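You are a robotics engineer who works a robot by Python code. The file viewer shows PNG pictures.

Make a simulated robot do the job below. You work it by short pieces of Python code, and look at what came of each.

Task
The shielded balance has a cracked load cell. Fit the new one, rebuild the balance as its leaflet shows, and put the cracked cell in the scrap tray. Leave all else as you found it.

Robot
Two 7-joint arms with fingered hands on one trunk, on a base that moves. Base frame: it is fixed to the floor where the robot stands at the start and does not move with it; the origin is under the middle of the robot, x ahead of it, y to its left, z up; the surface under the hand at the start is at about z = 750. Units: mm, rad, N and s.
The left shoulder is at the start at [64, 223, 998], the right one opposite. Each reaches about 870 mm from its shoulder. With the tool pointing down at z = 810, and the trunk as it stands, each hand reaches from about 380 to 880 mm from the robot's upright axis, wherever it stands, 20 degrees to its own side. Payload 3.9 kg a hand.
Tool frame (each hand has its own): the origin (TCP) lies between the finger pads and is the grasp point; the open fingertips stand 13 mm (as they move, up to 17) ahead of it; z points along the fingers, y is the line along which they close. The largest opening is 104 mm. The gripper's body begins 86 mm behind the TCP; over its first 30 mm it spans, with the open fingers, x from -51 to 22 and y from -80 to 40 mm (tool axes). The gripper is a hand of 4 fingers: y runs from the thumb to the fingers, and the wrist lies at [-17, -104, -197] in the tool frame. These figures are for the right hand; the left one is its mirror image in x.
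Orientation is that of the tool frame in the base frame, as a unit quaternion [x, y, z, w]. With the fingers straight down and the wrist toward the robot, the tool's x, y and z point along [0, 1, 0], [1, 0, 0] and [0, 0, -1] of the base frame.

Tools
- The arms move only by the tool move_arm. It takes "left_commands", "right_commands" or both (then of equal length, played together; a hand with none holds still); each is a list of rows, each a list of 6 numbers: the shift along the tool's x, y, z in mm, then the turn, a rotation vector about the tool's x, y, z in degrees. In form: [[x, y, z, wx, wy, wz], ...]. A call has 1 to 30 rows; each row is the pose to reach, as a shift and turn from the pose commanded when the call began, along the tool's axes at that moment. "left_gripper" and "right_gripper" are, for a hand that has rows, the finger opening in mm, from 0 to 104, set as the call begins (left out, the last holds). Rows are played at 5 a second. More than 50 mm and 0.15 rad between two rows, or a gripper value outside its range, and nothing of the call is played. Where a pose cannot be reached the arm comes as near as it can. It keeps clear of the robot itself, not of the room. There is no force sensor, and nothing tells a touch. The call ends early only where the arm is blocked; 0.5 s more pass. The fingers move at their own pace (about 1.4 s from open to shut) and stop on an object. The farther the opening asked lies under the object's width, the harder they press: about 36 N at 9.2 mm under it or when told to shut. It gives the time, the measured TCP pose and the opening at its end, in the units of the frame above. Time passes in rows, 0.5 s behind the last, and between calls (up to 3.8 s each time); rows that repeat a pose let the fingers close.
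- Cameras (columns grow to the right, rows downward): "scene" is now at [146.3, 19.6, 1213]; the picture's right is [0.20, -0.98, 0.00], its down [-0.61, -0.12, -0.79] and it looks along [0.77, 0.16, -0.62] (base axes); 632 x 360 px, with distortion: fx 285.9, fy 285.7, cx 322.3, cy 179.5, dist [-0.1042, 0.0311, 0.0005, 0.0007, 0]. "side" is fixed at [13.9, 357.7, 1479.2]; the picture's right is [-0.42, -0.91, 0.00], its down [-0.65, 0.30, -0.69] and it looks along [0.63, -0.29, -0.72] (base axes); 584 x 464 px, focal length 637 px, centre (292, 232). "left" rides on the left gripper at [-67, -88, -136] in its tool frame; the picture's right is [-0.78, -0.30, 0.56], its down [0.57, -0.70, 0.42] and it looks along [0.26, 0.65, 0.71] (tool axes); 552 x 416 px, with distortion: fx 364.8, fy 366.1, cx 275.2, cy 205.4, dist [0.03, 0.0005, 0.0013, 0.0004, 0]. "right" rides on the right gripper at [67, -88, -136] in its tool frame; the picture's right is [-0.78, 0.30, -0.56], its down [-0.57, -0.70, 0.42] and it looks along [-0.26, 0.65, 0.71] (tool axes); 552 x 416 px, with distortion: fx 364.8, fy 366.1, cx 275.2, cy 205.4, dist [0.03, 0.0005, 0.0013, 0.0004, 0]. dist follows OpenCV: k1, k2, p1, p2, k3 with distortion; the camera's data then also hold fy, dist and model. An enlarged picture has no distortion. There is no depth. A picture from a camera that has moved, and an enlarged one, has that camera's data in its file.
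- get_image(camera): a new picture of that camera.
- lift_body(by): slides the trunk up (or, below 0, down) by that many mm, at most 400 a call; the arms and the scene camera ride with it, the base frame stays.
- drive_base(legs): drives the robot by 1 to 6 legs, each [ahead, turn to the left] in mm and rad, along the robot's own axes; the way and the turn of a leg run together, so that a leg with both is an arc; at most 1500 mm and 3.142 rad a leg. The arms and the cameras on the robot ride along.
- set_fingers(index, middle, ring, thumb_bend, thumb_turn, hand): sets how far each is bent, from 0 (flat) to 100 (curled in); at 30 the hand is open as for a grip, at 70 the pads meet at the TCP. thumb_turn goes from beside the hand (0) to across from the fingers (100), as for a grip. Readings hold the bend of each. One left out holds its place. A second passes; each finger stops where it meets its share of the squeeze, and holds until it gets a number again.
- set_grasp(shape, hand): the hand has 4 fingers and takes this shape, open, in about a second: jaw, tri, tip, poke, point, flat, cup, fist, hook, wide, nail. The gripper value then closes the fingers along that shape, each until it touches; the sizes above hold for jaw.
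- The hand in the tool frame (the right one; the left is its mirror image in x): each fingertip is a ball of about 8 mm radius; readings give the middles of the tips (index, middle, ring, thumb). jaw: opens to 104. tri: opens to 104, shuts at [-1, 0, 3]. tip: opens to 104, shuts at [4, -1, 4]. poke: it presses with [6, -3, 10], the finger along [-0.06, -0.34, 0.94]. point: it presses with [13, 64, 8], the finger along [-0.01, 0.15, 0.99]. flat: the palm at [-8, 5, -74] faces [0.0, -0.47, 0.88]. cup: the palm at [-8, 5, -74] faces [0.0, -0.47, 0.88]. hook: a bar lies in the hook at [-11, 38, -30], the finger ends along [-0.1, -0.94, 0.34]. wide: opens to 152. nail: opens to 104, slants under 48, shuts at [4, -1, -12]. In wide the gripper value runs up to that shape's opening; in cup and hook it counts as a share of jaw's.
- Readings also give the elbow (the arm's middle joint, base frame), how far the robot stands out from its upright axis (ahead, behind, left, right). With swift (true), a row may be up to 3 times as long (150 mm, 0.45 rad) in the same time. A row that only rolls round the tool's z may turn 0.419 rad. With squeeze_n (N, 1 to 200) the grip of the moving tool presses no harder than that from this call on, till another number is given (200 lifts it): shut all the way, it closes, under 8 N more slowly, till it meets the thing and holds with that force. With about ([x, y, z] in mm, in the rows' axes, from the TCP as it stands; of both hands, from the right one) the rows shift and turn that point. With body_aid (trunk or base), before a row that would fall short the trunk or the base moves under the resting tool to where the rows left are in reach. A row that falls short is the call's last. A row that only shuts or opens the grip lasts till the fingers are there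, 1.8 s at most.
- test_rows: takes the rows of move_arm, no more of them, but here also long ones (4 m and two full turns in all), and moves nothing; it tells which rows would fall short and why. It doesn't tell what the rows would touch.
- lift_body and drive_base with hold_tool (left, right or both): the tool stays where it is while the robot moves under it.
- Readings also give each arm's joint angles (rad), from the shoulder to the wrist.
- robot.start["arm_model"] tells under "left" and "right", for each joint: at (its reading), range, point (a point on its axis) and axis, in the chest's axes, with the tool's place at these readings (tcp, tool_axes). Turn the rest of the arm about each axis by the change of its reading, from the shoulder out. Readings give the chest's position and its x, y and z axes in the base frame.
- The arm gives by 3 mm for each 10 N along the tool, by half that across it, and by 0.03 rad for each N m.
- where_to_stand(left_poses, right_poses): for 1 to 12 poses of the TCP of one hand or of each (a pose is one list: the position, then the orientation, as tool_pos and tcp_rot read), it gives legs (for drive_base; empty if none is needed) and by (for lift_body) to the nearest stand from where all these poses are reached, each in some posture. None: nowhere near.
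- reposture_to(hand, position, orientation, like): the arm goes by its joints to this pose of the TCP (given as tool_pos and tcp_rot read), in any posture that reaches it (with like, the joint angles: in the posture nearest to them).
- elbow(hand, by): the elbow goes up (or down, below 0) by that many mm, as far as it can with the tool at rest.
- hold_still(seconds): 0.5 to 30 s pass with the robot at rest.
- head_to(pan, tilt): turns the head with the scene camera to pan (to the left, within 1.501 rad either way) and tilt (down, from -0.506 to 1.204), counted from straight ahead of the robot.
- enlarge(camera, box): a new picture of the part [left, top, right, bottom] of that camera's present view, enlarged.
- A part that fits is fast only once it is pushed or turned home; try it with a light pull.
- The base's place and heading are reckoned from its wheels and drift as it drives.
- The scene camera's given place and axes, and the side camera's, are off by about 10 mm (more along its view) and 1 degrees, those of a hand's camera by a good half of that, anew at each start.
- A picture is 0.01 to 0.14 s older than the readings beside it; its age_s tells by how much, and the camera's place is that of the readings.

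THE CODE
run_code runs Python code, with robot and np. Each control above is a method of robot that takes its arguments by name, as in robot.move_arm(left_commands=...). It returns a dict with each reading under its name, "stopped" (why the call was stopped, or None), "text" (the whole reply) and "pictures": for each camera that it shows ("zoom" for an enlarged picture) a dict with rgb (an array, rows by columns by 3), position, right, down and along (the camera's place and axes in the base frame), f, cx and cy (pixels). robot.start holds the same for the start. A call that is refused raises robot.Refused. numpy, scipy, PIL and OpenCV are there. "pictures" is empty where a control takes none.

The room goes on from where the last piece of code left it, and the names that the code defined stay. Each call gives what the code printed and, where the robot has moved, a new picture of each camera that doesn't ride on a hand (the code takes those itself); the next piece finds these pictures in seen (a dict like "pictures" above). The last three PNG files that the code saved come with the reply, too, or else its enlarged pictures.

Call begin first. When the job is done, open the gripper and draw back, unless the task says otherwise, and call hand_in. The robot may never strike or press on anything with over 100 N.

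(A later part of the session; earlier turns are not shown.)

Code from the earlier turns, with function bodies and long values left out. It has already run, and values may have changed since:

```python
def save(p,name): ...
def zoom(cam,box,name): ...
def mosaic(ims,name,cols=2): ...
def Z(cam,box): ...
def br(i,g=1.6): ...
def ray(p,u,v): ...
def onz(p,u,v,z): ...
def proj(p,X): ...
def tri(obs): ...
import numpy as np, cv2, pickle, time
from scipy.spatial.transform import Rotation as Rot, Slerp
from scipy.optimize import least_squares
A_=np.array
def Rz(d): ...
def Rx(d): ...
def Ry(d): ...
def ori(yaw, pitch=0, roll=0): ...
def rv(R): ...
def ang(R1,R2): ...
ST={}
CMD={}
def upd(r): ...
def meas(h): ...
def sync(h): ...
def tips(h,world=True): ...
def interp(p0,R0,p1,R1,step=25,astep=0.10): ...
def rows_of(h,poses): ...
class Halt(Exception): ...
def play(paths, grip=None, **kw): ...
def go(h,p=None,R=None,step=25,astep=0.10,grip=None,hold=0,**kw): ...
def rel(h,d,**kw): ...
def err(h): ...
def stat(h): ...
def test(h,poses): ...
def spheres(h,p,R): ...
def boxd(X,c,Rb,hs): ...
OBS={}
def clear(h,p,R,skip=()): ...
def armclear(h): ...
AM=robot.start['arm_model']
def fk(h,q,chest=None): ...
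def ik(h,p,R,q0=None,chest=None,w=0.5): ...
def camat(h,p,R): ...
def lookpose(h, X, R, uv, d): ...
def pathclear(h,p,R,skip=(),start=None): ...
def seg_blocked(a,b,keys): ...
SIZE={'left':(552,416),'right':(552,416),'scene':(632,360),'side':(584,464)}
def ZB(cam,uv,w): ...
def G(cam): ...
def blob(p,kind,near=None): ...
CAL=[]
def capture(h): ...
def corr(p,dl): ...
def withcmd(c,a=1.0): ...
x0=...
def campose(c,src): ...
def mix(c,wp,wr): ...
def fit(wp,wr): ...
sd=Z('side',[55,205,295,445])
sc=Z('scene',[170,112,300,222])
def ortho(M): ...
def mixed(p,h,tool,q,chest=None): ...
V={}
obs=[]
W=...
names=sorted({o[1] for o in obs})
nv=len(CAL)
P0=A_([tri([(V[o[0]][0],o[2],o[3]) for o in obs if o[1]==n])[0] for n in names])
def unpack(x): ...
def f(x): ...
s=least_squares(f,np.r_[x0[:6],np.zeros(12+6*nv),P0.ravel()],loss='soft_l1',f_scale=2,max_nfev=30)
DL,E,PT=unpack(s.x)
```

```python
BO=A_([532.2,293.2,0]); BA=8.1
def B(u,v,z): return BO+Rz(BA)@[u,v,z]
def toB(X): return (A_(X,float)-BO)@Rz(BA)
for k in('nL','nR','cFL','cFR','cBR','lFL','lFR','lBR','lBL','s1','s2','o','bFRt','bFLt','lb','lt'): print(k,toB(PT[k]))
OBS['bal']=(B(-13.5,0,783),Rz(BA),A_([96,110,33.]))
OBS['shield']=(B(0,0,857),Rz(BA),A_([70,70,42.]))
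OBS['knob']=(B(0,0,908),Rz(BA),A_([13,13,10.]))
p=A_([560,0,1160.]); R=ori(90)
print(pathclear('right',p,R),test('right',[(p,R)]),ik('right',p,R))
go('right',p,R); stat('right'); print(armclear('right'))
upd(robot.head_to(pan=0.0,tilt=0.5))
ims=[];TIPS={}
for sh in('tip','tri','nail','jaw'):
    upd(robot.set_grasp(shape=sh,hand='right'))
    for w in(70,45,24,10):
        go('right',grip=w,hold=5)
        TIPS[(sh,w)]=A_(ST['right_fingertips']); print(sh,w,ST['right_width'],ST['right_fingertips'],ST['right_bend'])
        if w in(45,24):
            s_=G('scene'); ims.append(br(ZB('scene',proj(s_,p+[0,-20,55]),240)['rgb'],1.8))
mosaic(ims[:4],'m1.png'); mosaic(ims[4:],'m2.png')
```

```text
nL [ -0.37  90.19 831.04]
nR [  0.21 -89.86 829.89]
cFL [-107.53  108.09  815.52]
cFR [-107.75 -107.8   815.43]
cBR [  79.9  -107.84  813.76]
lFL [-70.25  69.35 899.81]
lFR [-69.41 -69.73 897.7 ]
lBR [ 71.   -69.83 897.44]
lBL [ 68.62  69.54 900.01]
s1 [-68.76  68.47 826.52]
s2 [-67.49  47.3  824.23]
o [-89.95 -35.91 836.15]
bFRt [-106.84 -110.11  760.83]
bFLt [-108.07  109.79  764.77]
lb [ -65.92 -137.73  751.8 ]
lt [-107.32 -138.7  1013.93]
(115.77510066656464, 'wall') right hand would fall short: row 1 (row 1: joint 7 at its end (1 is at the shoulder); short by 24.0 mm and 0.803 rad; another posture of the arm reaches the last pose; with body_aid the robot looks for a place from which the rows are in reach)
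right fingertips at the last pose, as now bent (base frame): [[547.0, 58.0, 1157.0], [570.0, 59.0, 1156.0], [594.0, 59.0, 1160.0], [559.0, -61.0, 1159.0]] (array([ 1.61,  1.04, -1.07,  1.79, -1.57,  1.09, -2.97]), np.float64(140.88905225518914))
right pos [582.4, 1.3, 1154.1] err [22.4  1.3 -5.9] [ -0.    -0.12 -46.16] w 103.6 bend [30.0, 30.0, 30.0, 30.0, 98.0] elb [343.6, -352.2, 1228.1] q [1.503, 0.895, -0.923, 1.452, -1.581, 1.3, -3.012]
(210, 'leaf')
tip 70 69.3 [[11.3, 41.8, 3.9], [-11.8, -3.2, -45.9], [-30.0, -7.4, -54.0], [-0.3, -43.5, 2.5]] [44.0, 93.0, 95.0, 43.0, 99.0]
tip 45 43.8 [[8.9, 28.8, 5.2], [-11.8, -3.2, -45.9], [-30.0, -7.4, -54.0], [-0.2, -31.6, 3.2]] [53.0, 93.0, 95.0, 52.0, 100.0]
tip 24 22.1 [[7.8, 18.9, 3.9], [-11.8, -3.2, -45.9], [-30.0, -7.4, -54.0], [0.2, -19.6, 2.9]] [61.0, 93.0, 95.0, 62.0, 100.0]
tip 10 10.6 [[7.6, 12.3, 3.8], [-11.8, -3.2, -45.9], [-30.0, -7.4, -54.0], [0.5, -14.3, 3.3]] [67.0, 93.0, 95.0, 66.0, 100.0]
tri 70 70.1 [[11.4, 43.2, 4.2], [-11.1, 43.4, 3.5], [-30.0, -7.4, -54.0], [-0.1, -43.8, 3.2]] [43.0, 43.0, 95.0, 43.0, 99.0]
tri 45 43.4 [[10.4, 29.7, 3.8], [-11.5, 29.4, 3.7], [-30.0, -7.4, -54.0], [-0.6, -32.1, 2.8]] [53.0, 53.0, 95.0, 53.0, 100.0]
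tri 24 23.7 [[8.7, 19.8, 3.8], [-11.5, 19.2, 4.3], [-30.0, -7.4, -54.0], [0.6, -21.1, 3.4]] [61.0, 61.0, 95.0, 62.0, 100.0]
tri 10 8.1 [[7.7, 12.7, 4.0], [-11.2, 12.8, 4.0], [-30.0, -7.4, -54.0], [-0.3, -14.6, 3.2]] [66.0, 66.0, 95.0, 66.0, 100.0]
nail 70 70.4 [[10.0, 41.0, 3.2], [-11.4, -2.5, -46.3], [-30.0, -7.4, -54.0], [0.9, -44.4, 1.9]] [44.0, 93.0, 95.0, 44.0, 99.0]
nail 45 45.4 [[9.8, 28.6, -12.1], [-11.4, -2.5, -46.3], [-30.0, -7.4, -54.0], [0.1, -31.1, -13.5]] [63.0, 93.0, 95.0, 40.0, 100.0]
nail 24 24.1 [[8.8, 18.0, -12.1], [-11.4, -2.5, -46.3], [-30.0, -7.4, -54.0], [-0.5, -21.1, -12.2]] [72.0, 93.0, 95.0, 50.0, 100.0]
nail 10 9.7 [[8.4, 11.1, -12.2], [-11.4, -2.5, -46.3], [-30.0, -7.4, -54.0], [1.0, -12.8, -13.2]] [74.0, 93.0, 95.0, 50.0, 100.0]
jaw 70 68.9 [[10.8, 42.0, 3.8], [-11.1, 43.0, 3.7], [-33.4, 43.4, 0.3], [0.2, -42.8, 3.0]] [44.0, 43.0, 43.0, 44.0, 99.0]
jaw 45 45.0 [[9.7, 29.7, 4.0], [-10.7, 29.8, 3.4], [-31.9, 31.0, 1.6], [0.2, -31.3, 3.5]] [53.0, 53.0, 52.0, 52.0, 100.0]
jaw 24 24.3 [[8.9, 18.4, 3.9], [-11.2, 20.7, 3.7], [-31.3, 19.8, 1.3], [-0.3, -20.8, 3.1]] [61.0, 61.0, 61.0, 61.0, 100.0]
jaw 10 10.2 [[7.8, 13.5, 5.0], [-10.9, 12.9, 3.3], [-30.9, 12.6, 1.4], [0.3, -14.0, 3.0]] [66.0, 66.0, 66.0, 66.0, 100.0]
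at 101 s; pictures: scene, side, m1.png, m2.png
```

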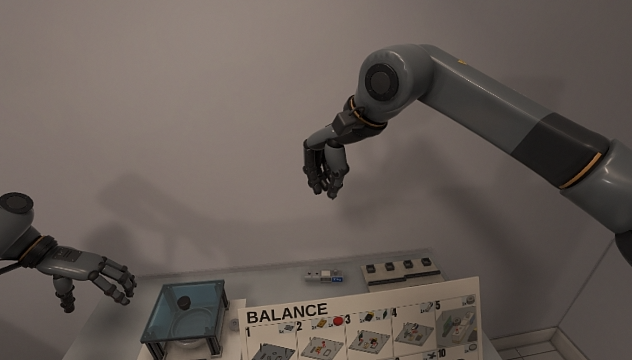

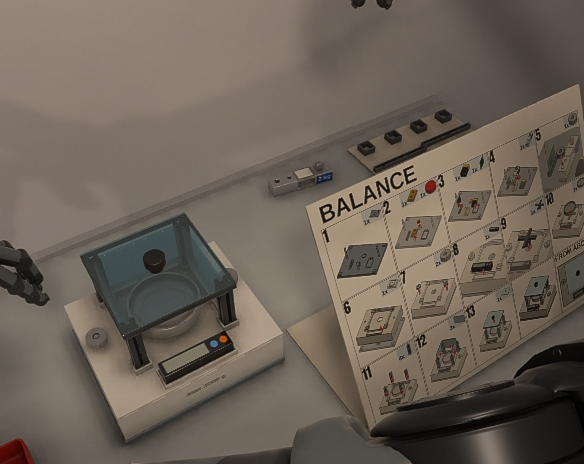

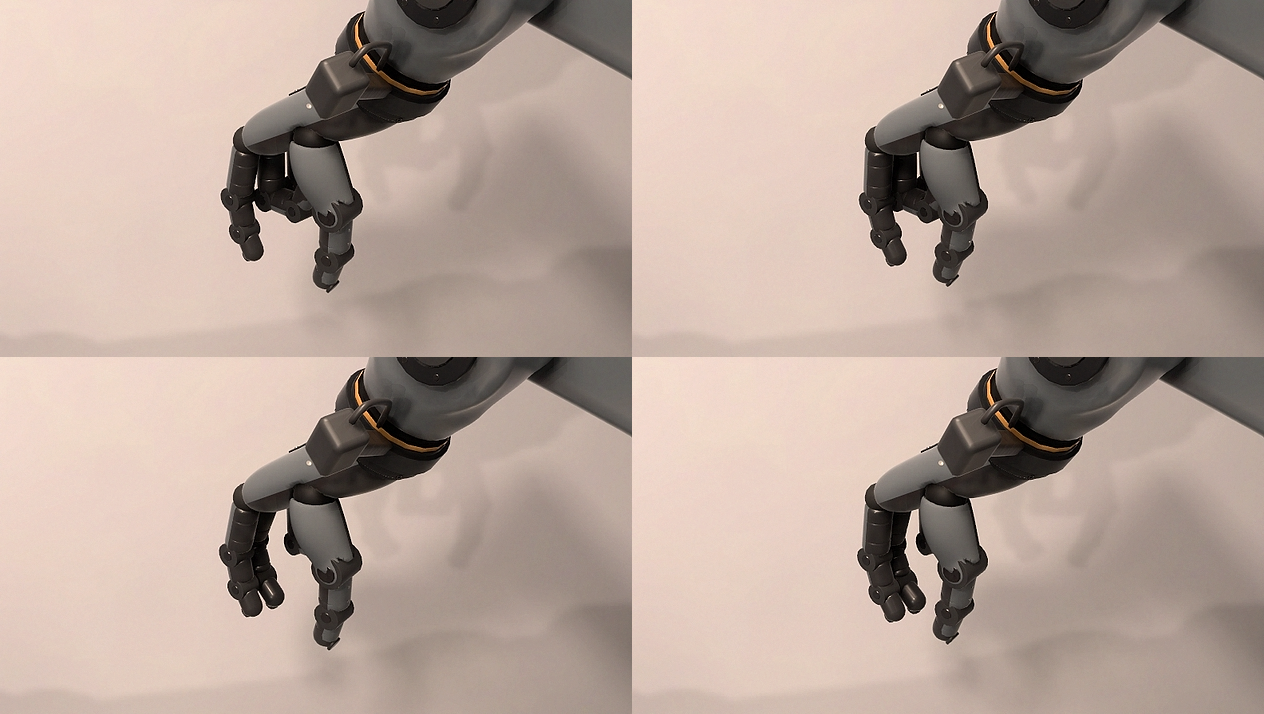

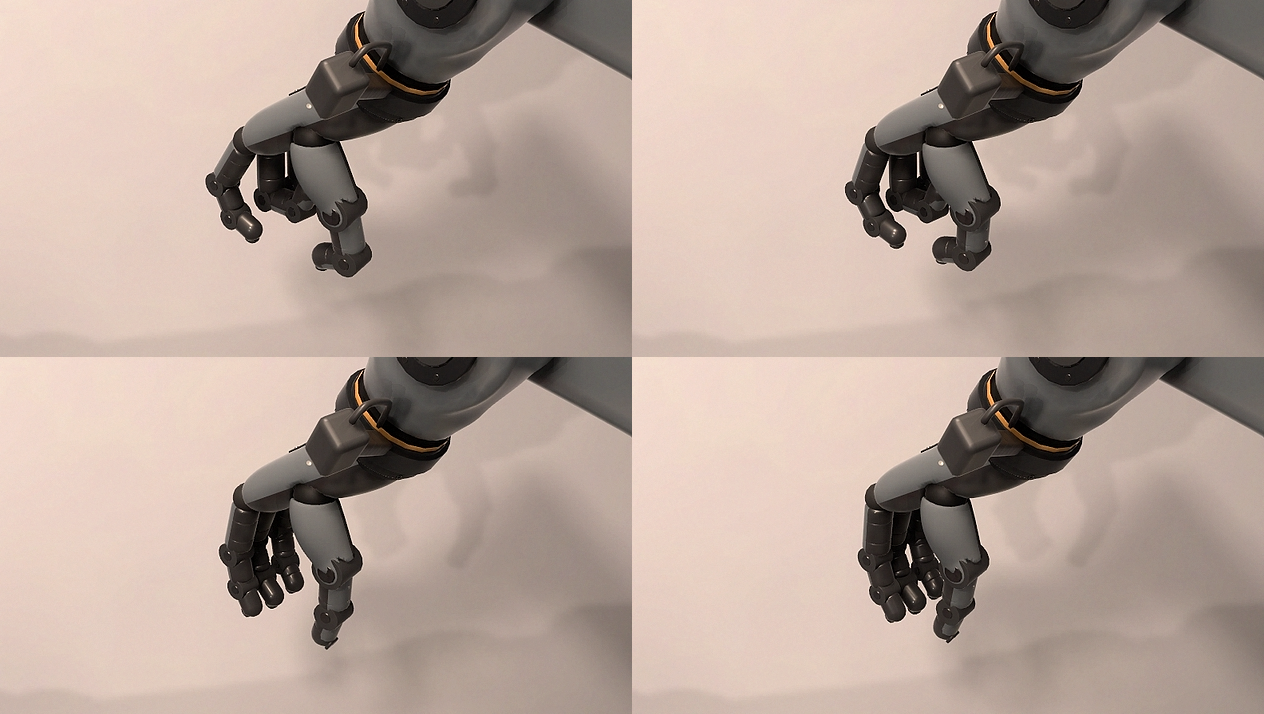

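```python
lib4=r'''
def play(paths,grip=None,tol=None,check=True,**kw):
    n=len(next(iter(paths.values()))); i=0; r=None
    while i<n:
        j=min(n,i+30)
        while j>i+1 and any(max(ang(CMD[h][1],R) for p,R in P[i:j])>2.6 for h,P in paths.items()): j-=1
        a={h+'_commands':rows_of(h,P[i:j]) for h,P in paths.items()}
        big=max(np.abs(A_(v)).max() for v in a.values())>4
        if check and big:
            t=robot.test_rows(**a)['text']
            if 'short' in t: print(t); raise Halt('not in reach')
        if grip and i==0:
            for h,g in grip.items(): a[h+'_gripper']=float(g)
        r=upd(robot.move_arm(**a,**kw))
        extra=[l for l in r['text'].split('\n') if l.split(':')[0] not in r]
        if extra: print('TEXT',extra)
        if r['stopped'] or 'short' in r['text']:
            for h in paths: sync(h)
            print('STOPPED',r['stopped']); raise Halt(r['stopped'])
        for h,P in paths.items(): CMD[h]=P[j-1]
        i=j
    return r
'''
open('lib4.py','w').write(lib4); exec(lib4)
print([l for l in ST['text'].split('\n') if l.split(':')[0] not in ST])
sync('right')
r=rel('right',[-30,0,20],grip=40); stat('right')
ims=[]
for pan,tilt in((0,1.2),(1.45,1.1),(-1.45,1.1),(1.5,0.4)):
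    r=upd(robot.head_to(pan=pan,tilt=tilt)); ims.append(br(G('scene')['rgb'],1.8))
mosaic(ims,'m1.png')
upd(robot.head_to(pan=0.2,tilt=0.95));
```

```text
[]
right pos [552.2, 0.7, 1174.9] err [-0.8 -0.3  0.5] [-0.05 -0.11 -0.  ] w 38.4 bend [55.0, 55.0, 54.0, 56.0, 100.0] elb [337.3, -361.3, 1240.8] q [1.527, 0.939, -0.897, 1.543, -1.562, 1.342, -2.941]
at 113 s; pictures: scene, side, m1.png
```

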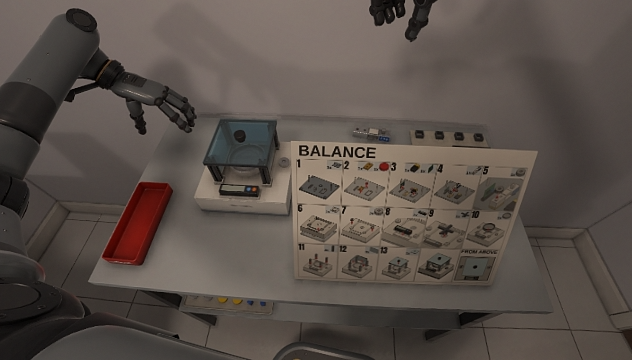

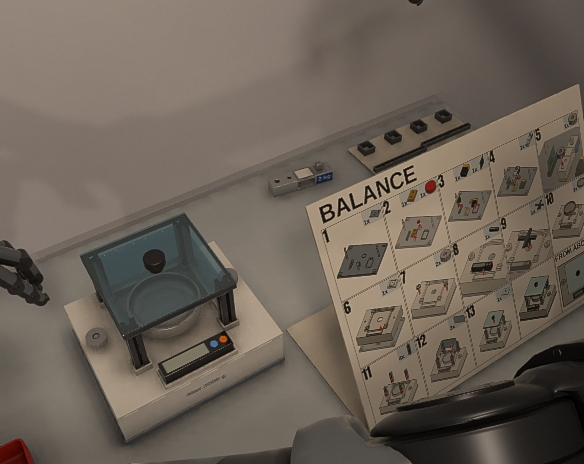

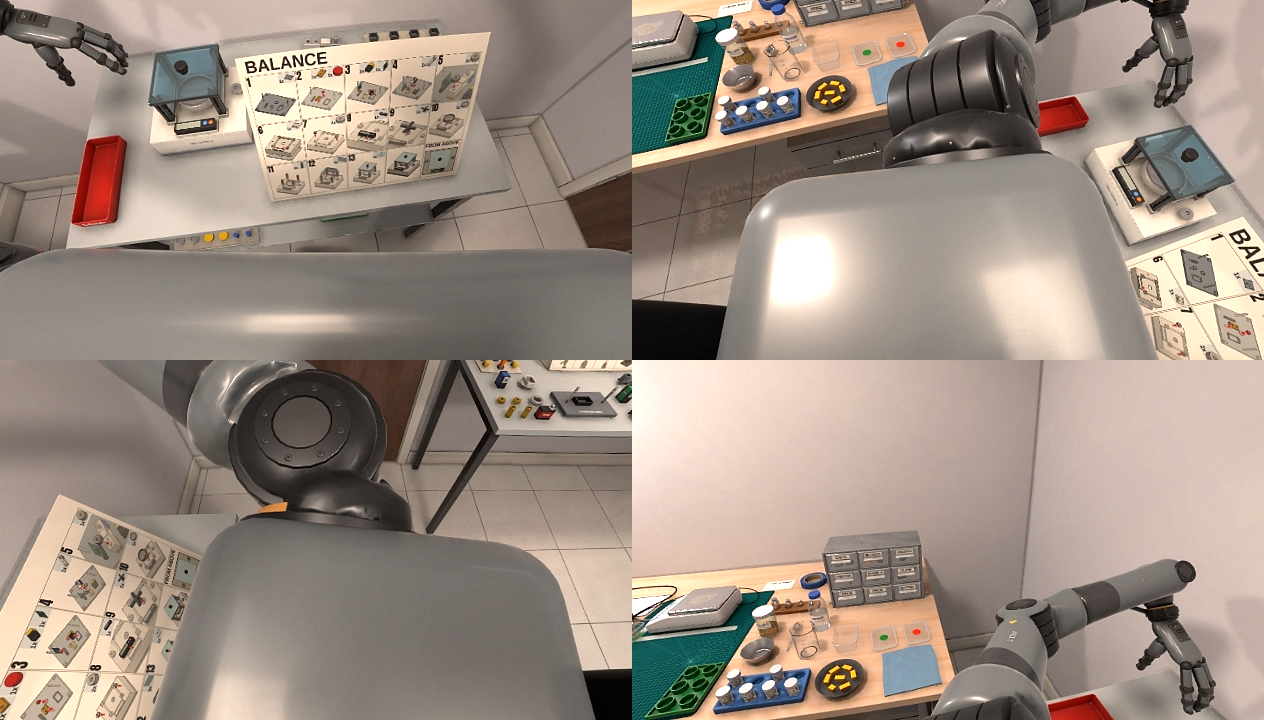

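```python
upd(robot.head_to(pan=0.0,tilt=0.5))
ims=[]
def lookR():
    s_=G('scene'); ims.append(br(ZB('scene',proj(s_,meas('right')[0]+[0,0,65]),260)['rgb'],1.8))
upd(robot.set_grasp(shape='flat',hand='right')); print('flat',ST['right_fingertips'],ST['right_bend']); lookR()
for b_ in(10,20):
    upd(robot.set_fingers(index=b_,middle=b_,ring=b_,hand='right')); print(b_,ST['right_fingertips'],ST['right_bend']); lookR()
upd(robot.set_grasp(shape='cup',hand='right')); print('cup',ST['right_fingertips'],ST['right_bend']); lookR()
upd(robot.set_grasp(shape='wide',hand='right')); print('wide',ST['right_fingertips'],ST['right_bend'])
upd(robot.set_grasp(shape='poke',hand='right')); print('poke',ST['right_fingertips'],ST['right_bend'])
upd(robot.set_grasp(shape='jaw',hand='right'))
mosaic(ims,'m1.png')
upd(robot.head_to(pan=1.3,tilt=0.8)); SL=G('scene'); save({'rgb':br(SL['rgb'])},'z1.png')
upd(robot.head_to(pan=0.2,tilt=0.9));
```

```text
flat [[15.9, 92.5, -22.0], [-10.8, 99.2, -12.5], [-37.6, 93.7, -18.7], [46.9, 51.7, -45.4]] [2.0, 5.0, 4.0, 73.0, 6.0]
10 [[14.9, 84.9, -13.4], [-10.7, 91.6, -8.5], [-37.0, 85.7, -13.2], [41.9, 55.2, -47.0]] [10.0, 10.0, 10.0, 74.0, 0.0]
20 [[14.1, 73.5, -3.2], [-11.4, 76.7, 0.1], [-36.0, 73.4, -5.4], [41.9, 55.2, -47.0]] [19.0, 20.0, 20.0, 74.0, 0.0]
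cup [[17.1, 95.3, -24.2], [-11.1, 107.6, -22.9], [-39.2, 97.8, -24.2], [53.8, 41.9, -35.8]] [0.0, 0.0, 0.0, 36.0, 23.0]
wide [[14.3, 82.9, -14.7], [-11.2, 85.5, -13.2], [-37.4, 83.5, -16.3], [4.3, -79.9, -10.2]] [13.0, 15.0, 12.0, 0.0, 93.0]
poke [[5.6, -3.5, 1.8], [-11.2, -3.1, -41.3], [-30.0, -6.9, -48.7], [18.0, 2.5, -34.2]] [72.0, 90.0, 91.0, 100.0, 85.0]
at 127 s; pictures: scene, side, m1.png, z1.png
```

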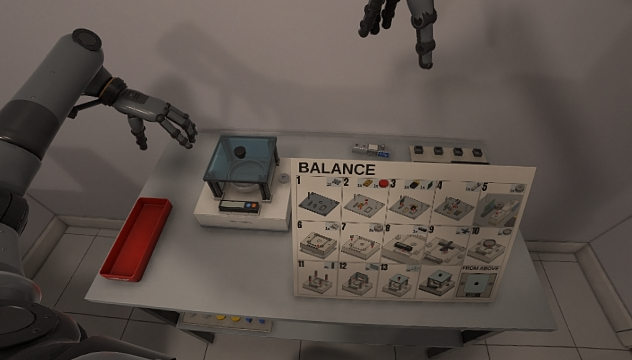

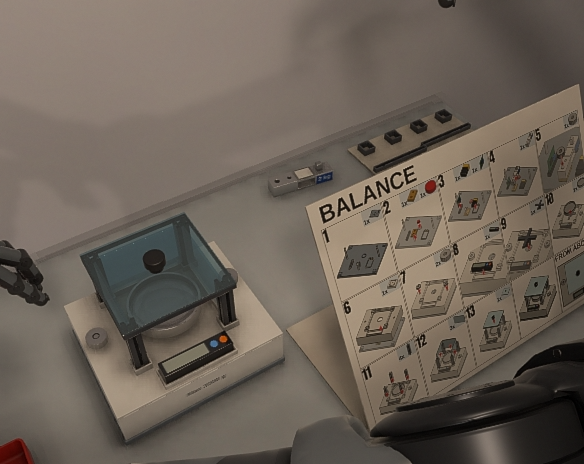

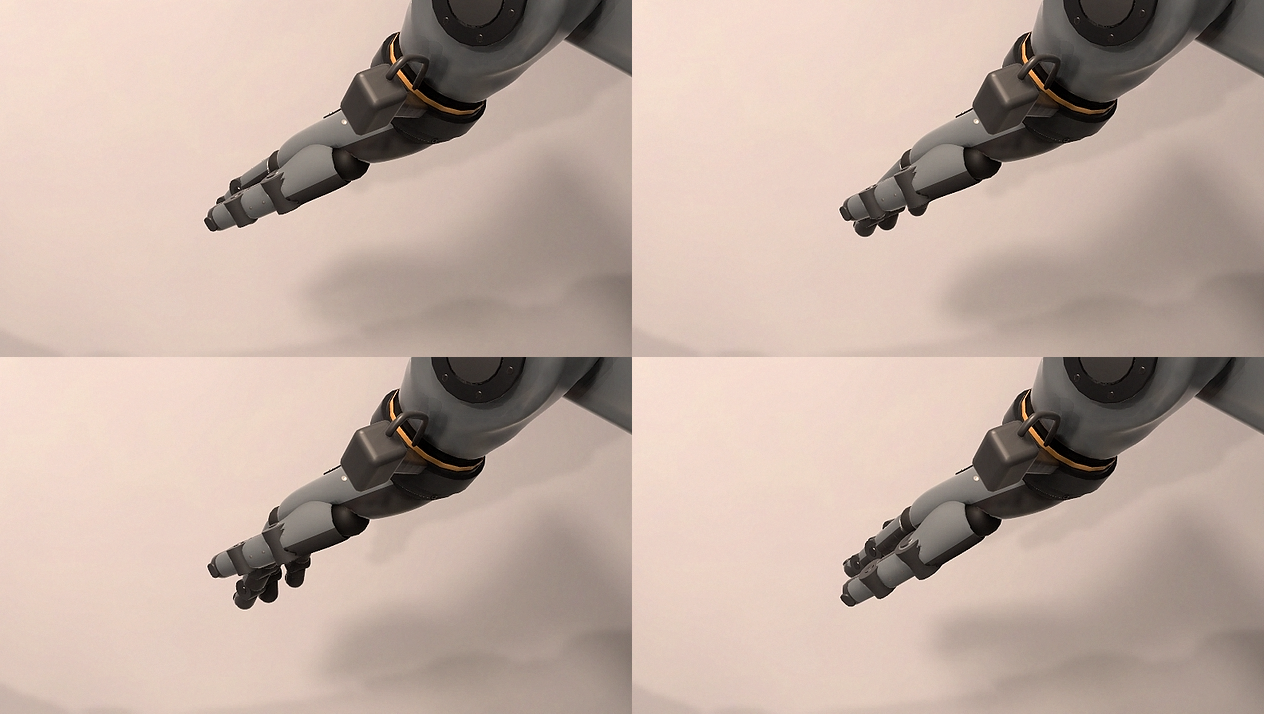

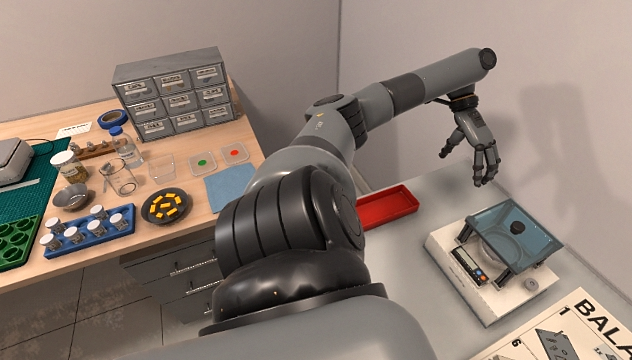

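```python
lib5=r'''
def fk(h,q,chest=None):
    m=AM[h]; R=np.eye(3); t=np.zeros(3); pts=[]
    for i in range(7):
        a=A_(m['axis'][i]); a=a/np.linalg.norm(a); c=A_(m['point'][i])
        pts.append(R@c+t); th=q[i]-m['at'][i]
        K=A_([[0,-a[2],a[1]],[a[2],0,-a[0]],[-a[1],a[0],0]]); Ri=np.eye(3)+np.sin(th)*K+(1-np.cos(th))*K@K
        t=R@(c-Ri@c)+t; R=R@Ri
    p=R@A_(m['tcp'])+t; Rt=R@A_(m['tool_axes']).T
    if chest is None: C=A_(ST['chest axes']).T; c0=A_(ST['chest position'],float)
    else: c0,C=chest
    return C@p+c0,C@Rt,A_(pts)@C.T+c0
def oB(yaw,pitch=0,roll=0): return ori(BA+yaw,pitch,roll)
def fore(h,q,chest=None,keys=('leaf','shield','table','wall')):
    P=fk(h,q,chest)[2]; X=A_([P[5]+(P[3]-P[5])*t for t in np.linspace(0,1,20)])
    return min((round(float((boxd(X,*OBS[k])-50).min())),k) for k in keys if k in OBS)
'''
open('lib5.py','w').write(lib5); exec(lib5)
lt=PT['lt']; print(toB(lt))
# leaflet box from the calibrated top corner
ltc=B(-107,-139-210,1014); lbc=B(-262,-139-210,750)
ax=(ltc-lbc)/np.linalg.norm(ltc-lbc); ay=Rz(BA)@[0,1,0]
OBS['leaf']=((ltc+lbc)/2,np.stack([ax,ay,np.cross(ax,ay)],1),A_([np.linalg.norm(ltc-lbc)/2+2,212,3.]))
def at(X,R,t): return A_(X,float)-R@A_(t,float),R
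keys={'Rc0':('right',*at(B(-10,-116,795),oB(-90,-40),[-11,75,-2])),'Rc1':('right',*at(B(-10,-116,880),oB(-90,-40),[-11,75,-2])),
'Rc2':('right',*at(B(45,-366,783),oB(-90,-40),[-11,75,-2])),'Rpane':('right',B(0,-58,885),oB(90)),'Rpane2':('right',B(0,-58,975),oB(90)),
'Lc0':('left',*at(B(-10,116,795),oB(90,-40),[11,75,-2])),'Lc2':('left',*at(B(45,-134,783),oB(90,-40),[11,75,-2])),
'LnL+':('left',B(0,90,828),Rz(35)@oB(0,0,-25)),'LnL-':('left',B(0,90,828),Rz(-35)@oB(0,0,-25)),
'LnR+':('left',B(0,-90,828),oB(-50)),'LnR-':('left',B(0,-90,828),oB(-130)),'Lcn+':('left',B(-65,0,800),oB(20)),'Lcn-':('left',B(-65,0,800),oB(-100)),
'Lnew':('left',B(160,-314,765),oB(0)),'Rnew':('right',B(160,-314,765),oB(0)),'Ltray':('left',B(-150,235,790),oB(0))}
print(oB(0,0,-25)[:,2]@Rz(BA))
qL=A_(ST['left_joint angles']); qR=A_([1.2,0.8,-0.9,1.4,1.2,-1.5,0.9])
for name,ch in dict(turn=(A_([0,0,1200.]),Rz(16)),shift=(B(-560,-100,1200),Rz(BA))).items():
    print(name)
    for k,(h,p,R) in keys.items():
        q,e=ik(h,p,R,A_([1.0,0.8,-0.5,1.5,1.3,-1.5,0.]) if h=='left' else qR,ch)
        print('  ',k,round(e,1),q,fore(h,q,ch),np.round(toB(fk(h,q,ch)[2][3])))
```

```text
[-107.32 -138.7  1013.93]
[ 0.   -0.42 -0.91]
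turn
   Rc0 0.0 [ 0.91  0.21 -0.92  1.35  0.87 -1.64  2.77] (-17, 'leaf') [-218. -391. 1039.]
   Rc1 0.0 [ 1.02  0.27 -0.86  1.47  0.99 -1.79  2.85] (33, 'leaf') [-197. -397. 1072.]
   Rc2 0.0 [ 0.69  0.76 -0.77  1.58  1.05 -1.56  2.44] (-16, 'leaf') [-247. -559. 1054.]
   Rpane 0.0 [ 1.02  0.46 -0.99  1.46  1.35 -1.05 -0.44] (16, 'leaf') [-190. -448. 1084.]
   Rpane2 0.0 [ 1.12  0.51 -0.91  1.54  1.42 -1.19 -0.35] (66, 'leaf') [-177. -453. 1119.]
   Lc0 0.0 [ 0.57  0.51 -0.42  1.51  0.75 -1.8   1.96] (106, 'shield') [-359.  151. 1002.]
   Lc2 0.0 [ 0.93  0.07 -0.73  1.05  0.72 -1.63  2.27] (13, 'leaf') [-275.   10. 1041.]
   LnL+ 0.0 [ 0.16  0.68 -0.48  1.85  0.23 -1.    1.33] (80, 'shield') [-480.  193.  975.]
   LnL- 0.0 [ 0.55  0.71 -0.37  1.32  1.49 -1.25 -0.42] (138, 'shield') [-380.  202. 1029.]
   LnR+ 0.0 [ 0.6   0.63 -0.79  1.71  0.95 -1.03 -0.14] (75, 'shield') [-361.  173. 1016.]
   LnR- 0.0 [ 1.02  0.28 -0.73  0.9   1.49 -1.73 -1.76] (76, 'shield') [-258.   65. 1076.]
   Lcn+ 0.0 [ 0.24  0.61 -0.78  1.94  0.01 -1.37  1.17] (74, 'leaf') [-458.  170.  964.]
   Lcn- 0.0 [ 0.59  0.69 -0.62  1.54  1.51 -1.45 -1.29] (52, 'shield') [-370.  192. 1026.]
   Lnew 40.2 [ 1.39 -0.32 -2.42  0.36  1.55 -0.48  1.39] (-46, 'leaf') [-274. -114. 1101.]
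   Rnew 0.0 [ 0.82  0.66 -1.13  1.2   0.49 -0.86  1.14] (-51, 'leaf') [-225. -518. 1054.]
   Ltray 0.0 [-0.26  1.18 -0.28  2.01  0.68 -0.68  0.49] (187, 'table') [-591.  274. 1083.]
shift
   Rc0 0.0 [ 0.83  0.34 -0.91  1.54  0.89 -1.68  2.66] (-20, 'leaf') [-249. -365. 1028.]
   Rc1 0.0 [ 0.95  0.41 -0.86  1.65  1.04 -1.81  2.74] (36, 'leaf') [-226. -374. 1065.]
   Rc2 0.0 [ 0.74  0.81 -0.8   1.5   1.13 -1.52  2.23] (-9, 'leaf') [-284. -493. 1071.]
   Rpane 0.0 [ 0.94  0.55 -0.93  1.57  1.43 -1.14 -0.6 ] (12, 'leaf') [-232. -413. 1076.]
   Rpane2 0.0 [ 1.03  0.59 -0.82  1.65  1.49 -1.28 -0.5 ] (65, 'leaf') [-219. -417. 1105.]
   Lc0 0.0 [ 0.44  0.45 -0.42  1.72  0.67 -1.87  2.19] (105, 'shield') [-333.  227.  975.]
   Lc2 0.0 [ 0.93 -0.01 -0.71  1.01  0.65 -1.63  2.43] (32, 'leaf') [-245.   60. 1040.]
   LnL+ 0.0 [ 0.09  0.68 -0.59  1.99  0.   -1.14  1.62] (80, 'shield') [-438.  290.  968.]
   LnL- 0.0 [ 0.35  0.82 -0.42  1.69  1.39 -1.06 -0.1 ] (139, 'shield') [-370.  318. 1018.]
   LnR+ 0.0 [ 0.57  0.56 -0.84  1.78  0.71 -1.05  0.14] (73, 'shield') [-310.  240.  999.]
   LnR- 0.0 [ 0.94  0.31 -0.75  1.11  1.49 -1.62 -1.52] (76, 'shield') [-227.  150. 1057.]
   Lcn+ 0.0 [ 0.29  0.55 -0.93  1.97 -0.09 -1.55  1.41] (74, 'leaf') [-387.  247.  957.]
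   Lcn- 0.0 [ 0.51  0.74 -0.69  1.76  1.43 -1.29 -1.02] (52, 'shield') [-328.  289. 1019.]
   Lnew 59.3 [ 1.4  -0.35 -2.48  0.36  1.54 -0.52  1.58] (-44, 'leaf') [-258.  -45. 1102.]
   Rnew 0.0 [ 0.83  0.67 -1.11  1.14  0.62 -0.74  0.91] (-51, 'leaf') [-260. -449. 1059.]
   Ltray 0.1 [-0.5   0.86 -0.18  2.24  0.31 -0.9   0.59] (187, 'table') [-592.  333. 1024.]
at 127 s; pictures: none, as the robot has not moved
```

```python
p,R=A_([430,400,1020.]),oB(-20)
print(pathclear('left',p,R)); go('left',p,R)
def lift(by):
    z0=ST['chest position'][2]; upd(robot.lift_body(by=by)); upd(robot.hold_still(seconds=0.6))
    for h in CMD: sync(h)
    print('chest',ST['chest position'],ST['stopped'])
lift(120)
p,R=A_([470,-220,1270.]),ori(20)
go('right',p,R); stat('right')
q,e=ik('right',p,R,A_([1.4,1.1,-0.9,1.7,1.3,-1.6,0.7])); print(q,e)
r=upd(robot.reposture_to(hand='right',position=list(map(float,p)),orientation=list(map(float,Rot.from_matrix(R).as_quat())),like=list(map(float,q))))
print(r['stopped']); CMD['right']=(p,R); stat('right'); stat('left')
```

```text
(45.33783557968474, 'shield')
chest [-0.0, 0.1, 1287.9] None
right pos [470.0, -222.1, 1268.3] err [ 0.  -2.1 -1.7] [-0.19  0.13  0.11] w 96.7 bend [30.0, 30.0, 30.0, 35.0, 98.0] elb [126.1, -494.7, 1390.7] q [1.094, 1.829, -0.674, 2.044, -1.3, 1.166, -2.857]
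[ 0.61  1.18  0.05  2.38  1.4  -1.74  0.66] 0.0036583421191425367
None
right pos [470.3, -219.2, 1270.9] err [0.3 0.8 0.9] [ 0.19 -0.13 -0.21] w 96.8 bend [30.0, 30.0, 30.0, 35.0, 97.0] elb [169.7, -497.6, 1289.1] q [0.565, 1.435, 0.026, 2.388, 1.524, -1.506, 0.682]
left pos [432.3, 398.7, 1139.8] err [ 1.4 -1.3 -1. ] [0. 0. 0.] w 103.5 bend [30.0, 30.0, 30.0, 30.0, 98.0] elb [-10.1, 504.1, 1267.6] q [-0.686, 1.346, 0.785, 2.365, 1.41, -1.122, 0.279]
at 144 s; pictures: scene, side
```

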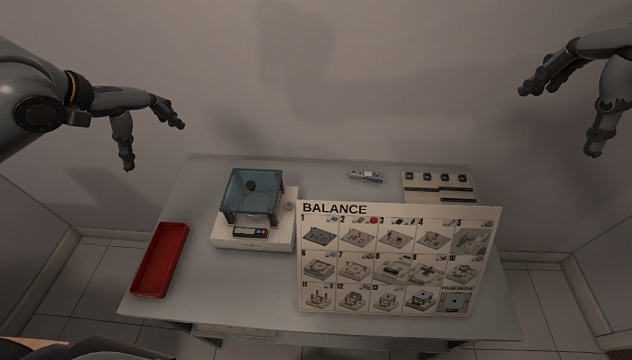

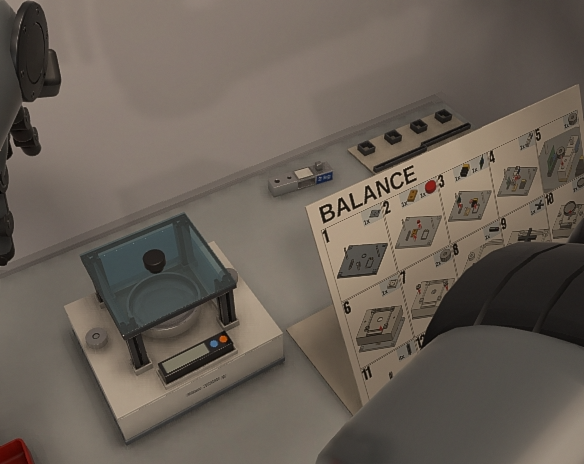

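```python
r=upd(robot.drive_base(legs=[[0,0.25]])); upd(robot.hold_still(seconds=1))
print(r['stopped'],ST['robot x, y, heading'],ST['chest position'],ST['chest axes'],ST['stands out'])
for h in CMD: sync(h); stat(h)
lift(-70)
upd(robot.head_to(pan=0.15,tilt=0.85));
```

```text
None [-2.7, -0.4, 0.257] [0.4, -0.3, 1291.7] [[0.9664, 0.257, -0.0001], [-0.257, 0.9664, 0.0], [0.0001, 0.0001, 1.0]] [552.0, 243.0, 570.0, 571.0]
left pos [314.9, 496.4, 1139.5] err [0. 0. 0.] [0. 0. 0.] w 103.5 bend [30.0, 30.0, 30.0, 30.0, 98.0] elb [-134.6, 483.0, 1266.0] q [-0.684, 1.346, 0.785, 2.365, 1.41, -1.121, 0.279]
right pos [511.2, -91.8, 1271.0] err [0. 0. 0.] [0. 0. 0.] w 96.8 bend [30.0, 30.0, 30.0, 35.0, 97.0] elb [293.2, -436.2, 1290.5] q [0.571, 1.435, 0.021, 2.384, 1.525, -1.508, 0.679]
chest [-0.7, 0.5, 1224.3] None
at 153 s; pictures: scene, side
```

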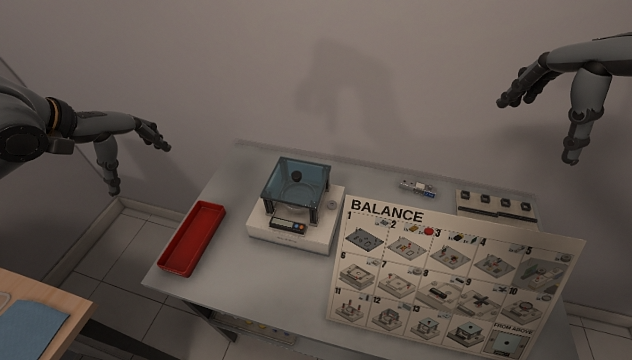

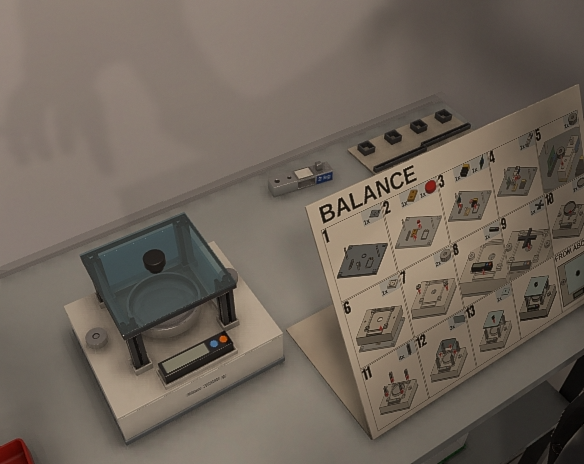

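```python
lib6=r'''
def settle(t=0.5): upd(robot.hold_still(seconds=t))
def fix(p,cam):
    if cam in('left','right'): q=mixed(p,cam,meas(cam),ST[cam+'_joint angles']); q['tool']=meas(cam)
    else: q=dict(p)
    q['cam']=cam; o=corr(q,DL[cam]); o['un']=q
    return o
def rawcam(cam): return fix(G(cam),cam)
def snap(cam,X,wmm):
    r=rawcam(cam); X=A_(X,float); d=(X-r['position'])@r['along']; W,H=SIZE[cam]
    w=min(W,max(W/6.0,wmm*r['f']/d))
    return fix(ZB(cam,proj(r,X),w),cam)
def circ(c,r,n=48,R=None,a0=0,a1=360):
    t=np.radians(np.linspace(a0,a1,n+1)); P=np.stack([r*np.cos(t),r*np.sin(t),0*t],1)
    return (P if R is None else P@R.T)+A_(c,float)
def seg(a,b,n=None):
    a=A_(a,float); b=A_(b,float); n=n or max(3,int(np.linalg.norm(b-a)/3))
    return a+(b-a)*np.linspace(0,1,n+1)[:,None]
def rect(u0,u1,v0,v1,z):
    c=[(u0,v0,z),(u1,v0,z),(u1,v1,z),(u0,v1,z)]
    return [seg(c[i],c[(i+1)%4]) for i in range(4)]
def box(u0,u1,v0,v1,z0,z1):
    return rect(u0,u1,v0,v1,z0)+rect(u0,u1,v0,v1,z1)+[seg((u,v,z0),(u,v,z1)) for u in(u0,u1) for v in(v0,v1)]
def tf(Ls,o,R): return [A_(l)@R.T+o for l in Ls]
def inB(Ls): return tf(Ls,BO,Rz(BA))
def auto(im):
    im=np.asarray(im).astype(float); g=min(3.0,235/max(np.percentile(im,98),1)); return (255*np.clip(im*g/255,0,1)**0.8).astype(np.uint8)
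def draw(p,Ls=(),k=1.0,col=(0,255,0),pts=(),grid=0):
    im=cv2.resize(auto(p['rgb']),None,fx=k,fy=k,interpolation=cv2.INTER_CUBIC) if k!=1 else auto(p['rgb']).copy()
    im=np.ascontiguousarray(im); ov=im.copy()
    for l in Ls:
        l=A_(l)
        if ((l-p['position'])@p['along']).min()<20: continue
        uv=(np.atleast_2d(proj(p,l))+0.5)*k-0.5
        if np.abs(uv).max()<2e4: cv2.polylines(ov,[np.round(uv*16).astype(np.int32)],False,col,1,cv2.LINE_AA,4)
    im=cv2.addWeighted(ov,0.65,im,0.35,0)
    for X in pts:
        uv=(proj(p,X)+0.5)*k-0.5; cv2.drawMarker(im,(int(round(uv[0])),int(round(uv[1]))),(255,0,255),cv2.MARKER_CROSS,9,1)
    return im
def show(ims,name='m1.png',cols=2): mosaic(ims,name,cols)
def _gr(p):
    if '_g' not in p: p['_g']=cv2.GaussianBlur(np.log(np.asarray(p['rgb']).astype(np.float32)+12),(0,0),0.9)
    return p['_g']
def edgematch(p,l,win,thr=0.02,pol=0):
    uv=np.atleast_2d(proj(p,l)); t=np.gradient(uv,axis=0); t/=np.linalg.norm(t,axis=1)[:,None]+1e-9; nr=np.stack([-t[:,1],t[:,0]],1)
    H,W=p['rgb'].shape[:2]; s=np.arange(-win-1,win+1.01,0.5); g=_gr(p); acc=0
    for o in(-1.5,0,1.5):
        P=uv[:,None,:]+nr[:,None,:]*s[None,:,None]+t[:,None,:]*o
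        acc=acc+cv2.remap(g,P[...,0].astype(np.float32),P[...,1].astype(np.float32),cv2.INTER_LINEAR,borderMode=cv2.BORDER_REPLICATE)/3
    d=acc[:,2:]-acc[:,:-2]; m=np.linalg.norm(d,axis=2)/1.732 if pol==0 else np.maximum(0,pol*d.mean(2)); s2=s[1:-1]
    i=np.argmax(m*np.exp(-0.5*(s2/(1.2*win))**2),1); ii=np.clip(i,1,m.shape[1]-2); r=np.arange(len(i))
    a,b,c=m[r,ii-1],m[r,ii],m[r,ii+1]; off=s2[ii]+0.5*np.clip(0.5*(a-c)/(a-2*b+c-1e-9),-1,1)
    ok=(b>thr)&(i==ii)&(uv[:,0]>3)&(uv[:,0]<W-4)&(uv[:,1]>3)&(uv[:,1]<H-4)
    return uv+nr*off[:,None],nr,ok
def edgefit(fun,x0,wins=(8,5,3,2),prior=None,thr=0.02,verbose=True):
    # fun(x) -> list of (picture, polyline)
    x=A_(x0,float); x00=x.copy()
    for w in wins:
        M=[edgematch(p,l,w,thr) for p,l in fun(x)]
        def f(x):
            r=[((np.atleast_2d(proj(p,l))-m[0])*m[1]).sum(1)[m[2]] for (p,l),m in zip(fun(x),M)]
            if prior is not None: r.append((x-x00)/A_(prior,float))
            return np.concatenate(r)
        s=least_squares(f,x,loss='cauchy',f_scale=max(0.6,w/4),max_nfev=25); x=s.x
    if verbose: print('fit n',len(s.fun),'of',sum(len(m[2]) for m in M),'med px',round(float(np.median(np.abs(s.fun))),2))
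    return x
def safe_go(h,p,R=None,m=20,skip=(),**kw):
    R=CMD[h][1] if R is None else R
    c=pathclear(h,p,R,skip)
    if c[0]<m: print('too near',c); raise Halt('near')
    r=go(h,p,R,**kw); a=fore(h,ST[h+'_joint angles'])
    if a[0]<15: print('FOREARM',a)
    return r
'''
open('lib6.py','w').write(lib6); exec(lib6)
DL['right']=np.zeros(6)
def shell(zt=815.5): return rect(-107.6,80,-108,108,zt)+[circ((0,s*90,830.5),12) for s in(1,-1)]
views=[]
for yaw,pit,tgt,uv,d in((-30,0,(-40,20,830),(400,200),400),(-75,-15,(-30,0,830),(420,220),380),(0,-25,(-30,30,830),(420,220),380)):
    R=oB(yaw,pit); p=lookpose('left',B(*tgt),R,uv,d); print(toB(p),pathclear('left',p,R))
    try: safe_go('left',p,R)
    except Halt: continue
    settle(); views.append(snap('left',B(*tgt),330)); stat('left')
show([draw(v,inB(shell()+rect(-70,70,-70,70,899)),1.2) for v in views])
```

```text
[-111.11  142.58 1033.88] (125.87138991396111, 'shield')
left pos [401.2, 416.2, 1033.9] err [-0.91 -2.5   0.02] [-0.19 -0.13  0.04] w 103.5 bend [30.0, 30.0, 30.0, 30.0, 98.0] elb [-25.1, 497.5, 1331.6] q [-0.387, 1.977, 0.291, 2.204, 1.874, -0.606, -0.052]
[  32.67   52.86 1046.24] (100.4000863150095, 'knob')
left hand would fall short: row 7, 8, 9 (row 7: joint 1, 2 at its end (1 is at the shoulder); short by 20.0 mm and 0.087 rad; another posture of the arm reaches the last pose; with body_aid the robot looks for a place from which the rows are in reach)
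left fingertips at the last pose, as now bent (base frame): [[568.0, 292.0, 1031.0], [589.0, 300.0, 1030.0], [612.0, 308.0, 1034.0], [534.0, 402.0, 1064.0]]
[ -26.76  104.22 1049.01] (114.35356240818821, 'shield')
left pos [488.5, 390.0, 1053.4] err [-2.53 -2.61  4.39] [-0.18 -0.45 -0.08] w 103.5 bend [30.0, 30.0, 30.0, 30.0, 98.0] elb [135.2, 442.4, 1365.8] q [-1.133, 2.566, 1.096, 1.648, 1.965, -1.051, 0.557]
at 163 s; pictures: scene, side, m1.png
```

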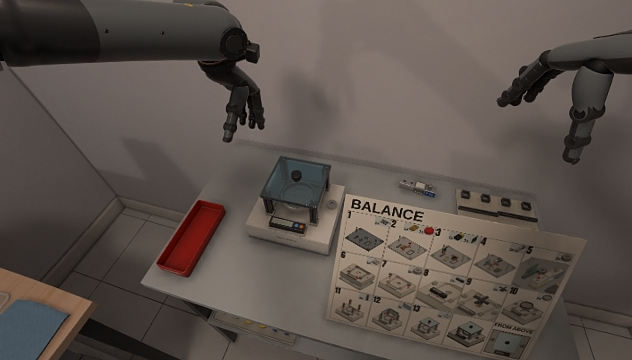

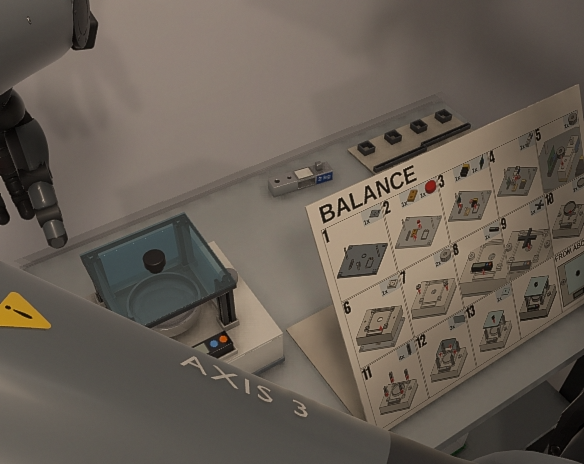

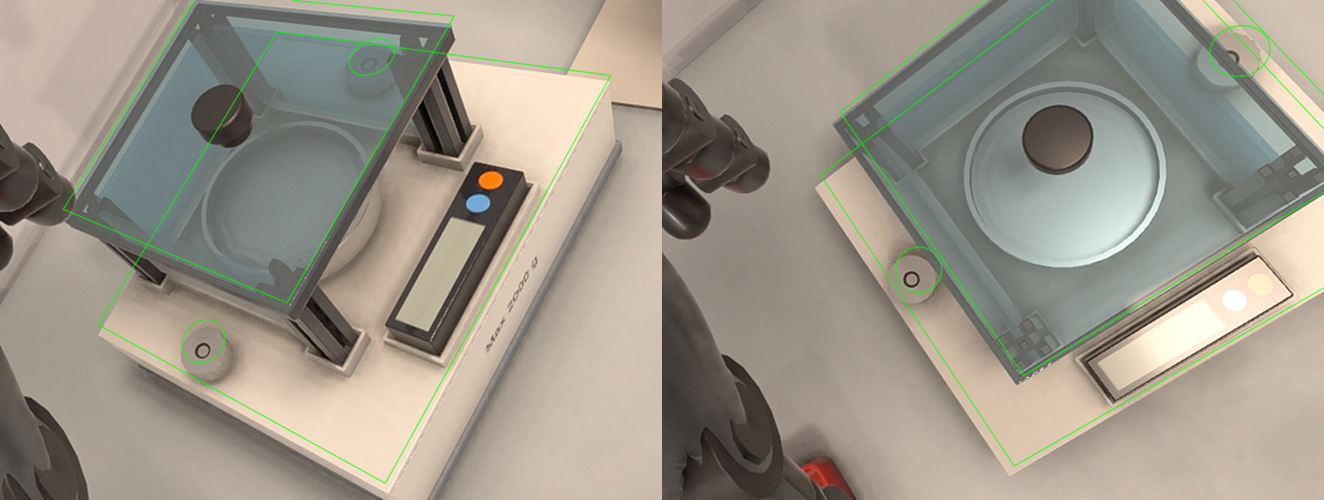

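```python
sync('left')
r=upd(robot.elbow(hand='left',by=-120)); print(r['stopped'],[l for l in r['text'].split('\n') if l.split(':')[0] not in r]); stat('left')
r=upd(robot.elbow(hand='left',by=-120)); print(r['stopped']); stat('left'); print(ST['chest position'])
```

```text
None []
left pos [488.4, 389.9, 1053.5] err [-0.1 -0.1  0.1] [-0.05  0.16 -0.16] w 103.5 bend [30.0, 30.0, 30.0, 30.0, 98.0] elb [135.2, 442.4, 1365.8] q [-1.133, 2.566, 1.096, 1.648, 1.965, -1.051, 0.557]
None
left pos [488.4, 389.9, 1053.5] err [-0.1 -0.1  0.1] [-0.05  0.16 -0.16] w 103.5 bend [30.0, 30.0, 30.0, 30.0, 98.0] elb [135.2, 442.4, 1365.8] q [-1.133, 2.566, 1.096, 1.648, 1.965, -1.051, 0.557]
[0.8, 0.7, 1220.5]
at 166 s; pictures: scene, side
```

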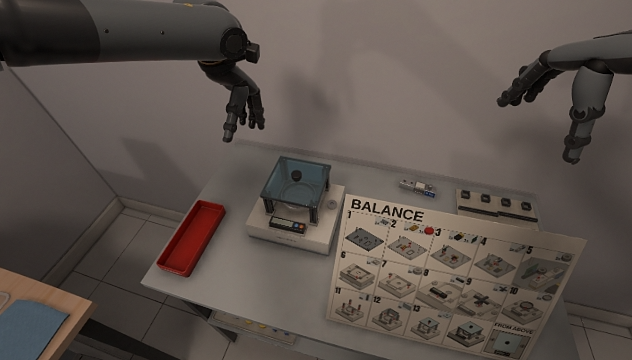

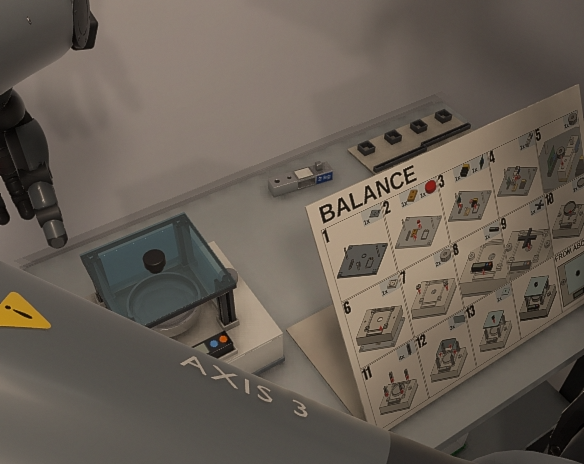

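```python
lib7=r'''
def repost(h,p,R,like,m=40,dry=False):
    q,e=ik(h,p,R,like); q0=A_(ST[h+'_joint angles'])
    cs=[]; dev=0
    for t in np.linspace(0,1,25):
        qq=q0+(q-q0)*t; a,b,P=fk(h,qq); cs.append(clear(h,a,b)); cs.append(fore(h,qq)); dev=max(dev,np.linalg.norm(a-(CMD[h][0]*(1-t)+t*p)))
    c=min(cs,key=lambda x:x[0]); print('repost q',q,'e',round(e,1),'clear',c,'dev',round(dev),'elbow',toB(fk(h,q)[2][3]))
    if dry: return
    if c[0]<m or e>1: raise Halt('repost')
    r=upd(robot.reposture_to(hand=h,position=list(map(float,p)),orientation=list(map(float,Rot.from_matrix(R).as_quat())),like=list(map(float,q))))
    if r['stopped']: print(r['stopped']); sync(h); raise Halt('repost stopped')
    CMD[h]=(A_(p,float),R); stat(h)
'''
open('lib7.py','w').write(lib7); exec(lib7)
R=oB(-75,-15); p=lookpose('left',B(-30,0,830),R,(420,220),380)
repost('left',p,R,A_([1.0,0.9,-0.6,1.6,1.4,-1.5,-0.7]))
settle(); views.append(snap('left',B(-30,0,830),330))
for yaw,pit,tgt,uv,d in((-45,-10,(-40,40,830),(430,200),300),):
    R=oB(yaw,pit); p=lookpose('left',B(*tgt),R,uv,d); print(toB(p),pathclear('left',p,R))
    safe_go('left',p,R)
    settle(); views.append(snap('left',B(*tgt),300)); stat('left')
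show([draw(v,inB(shell()+rect(-70,70,-70,70,899)),1.2) for v in views[2:]])
```

```text
repost q [ 1.05  0.83 -0.63  1.46  1.51 -1.64 -0.71] e 0.0 clear (96.34565764111811, 'knob') dev 381 elbow [-290.7   198.71 1167.56]
left pos [557.0, 349.2, 1045.2] err [-0.1  -0.93 -1.04] [-0.05  0.33 -0.01] w 103.5 bend [30.0, 30.0, 30.0, 30.0, 98.0] elb [218.5, 448.2, 1166.9] q [1.051, 0.829, -0.621, 1.45, 1.506, -1.651, -0.716]
[ -4.45 127.56 962.98] (41.46213167481594, 'shield')
left pos [511.6, 418.5, 961.6] err [ 1.78 -0.36 -1.38] [-0.05  0.1   0.09] w 103.5 bend [30.0, 30.0, 30.0, 30.0, 98.0] elb [116.6, 491.1, 1123.4] q [0.649, 1.03, -0.496, 1.703, 1.368, -1.337, -0.339]
at 178 s; pictures: scene, side, m1.png
```

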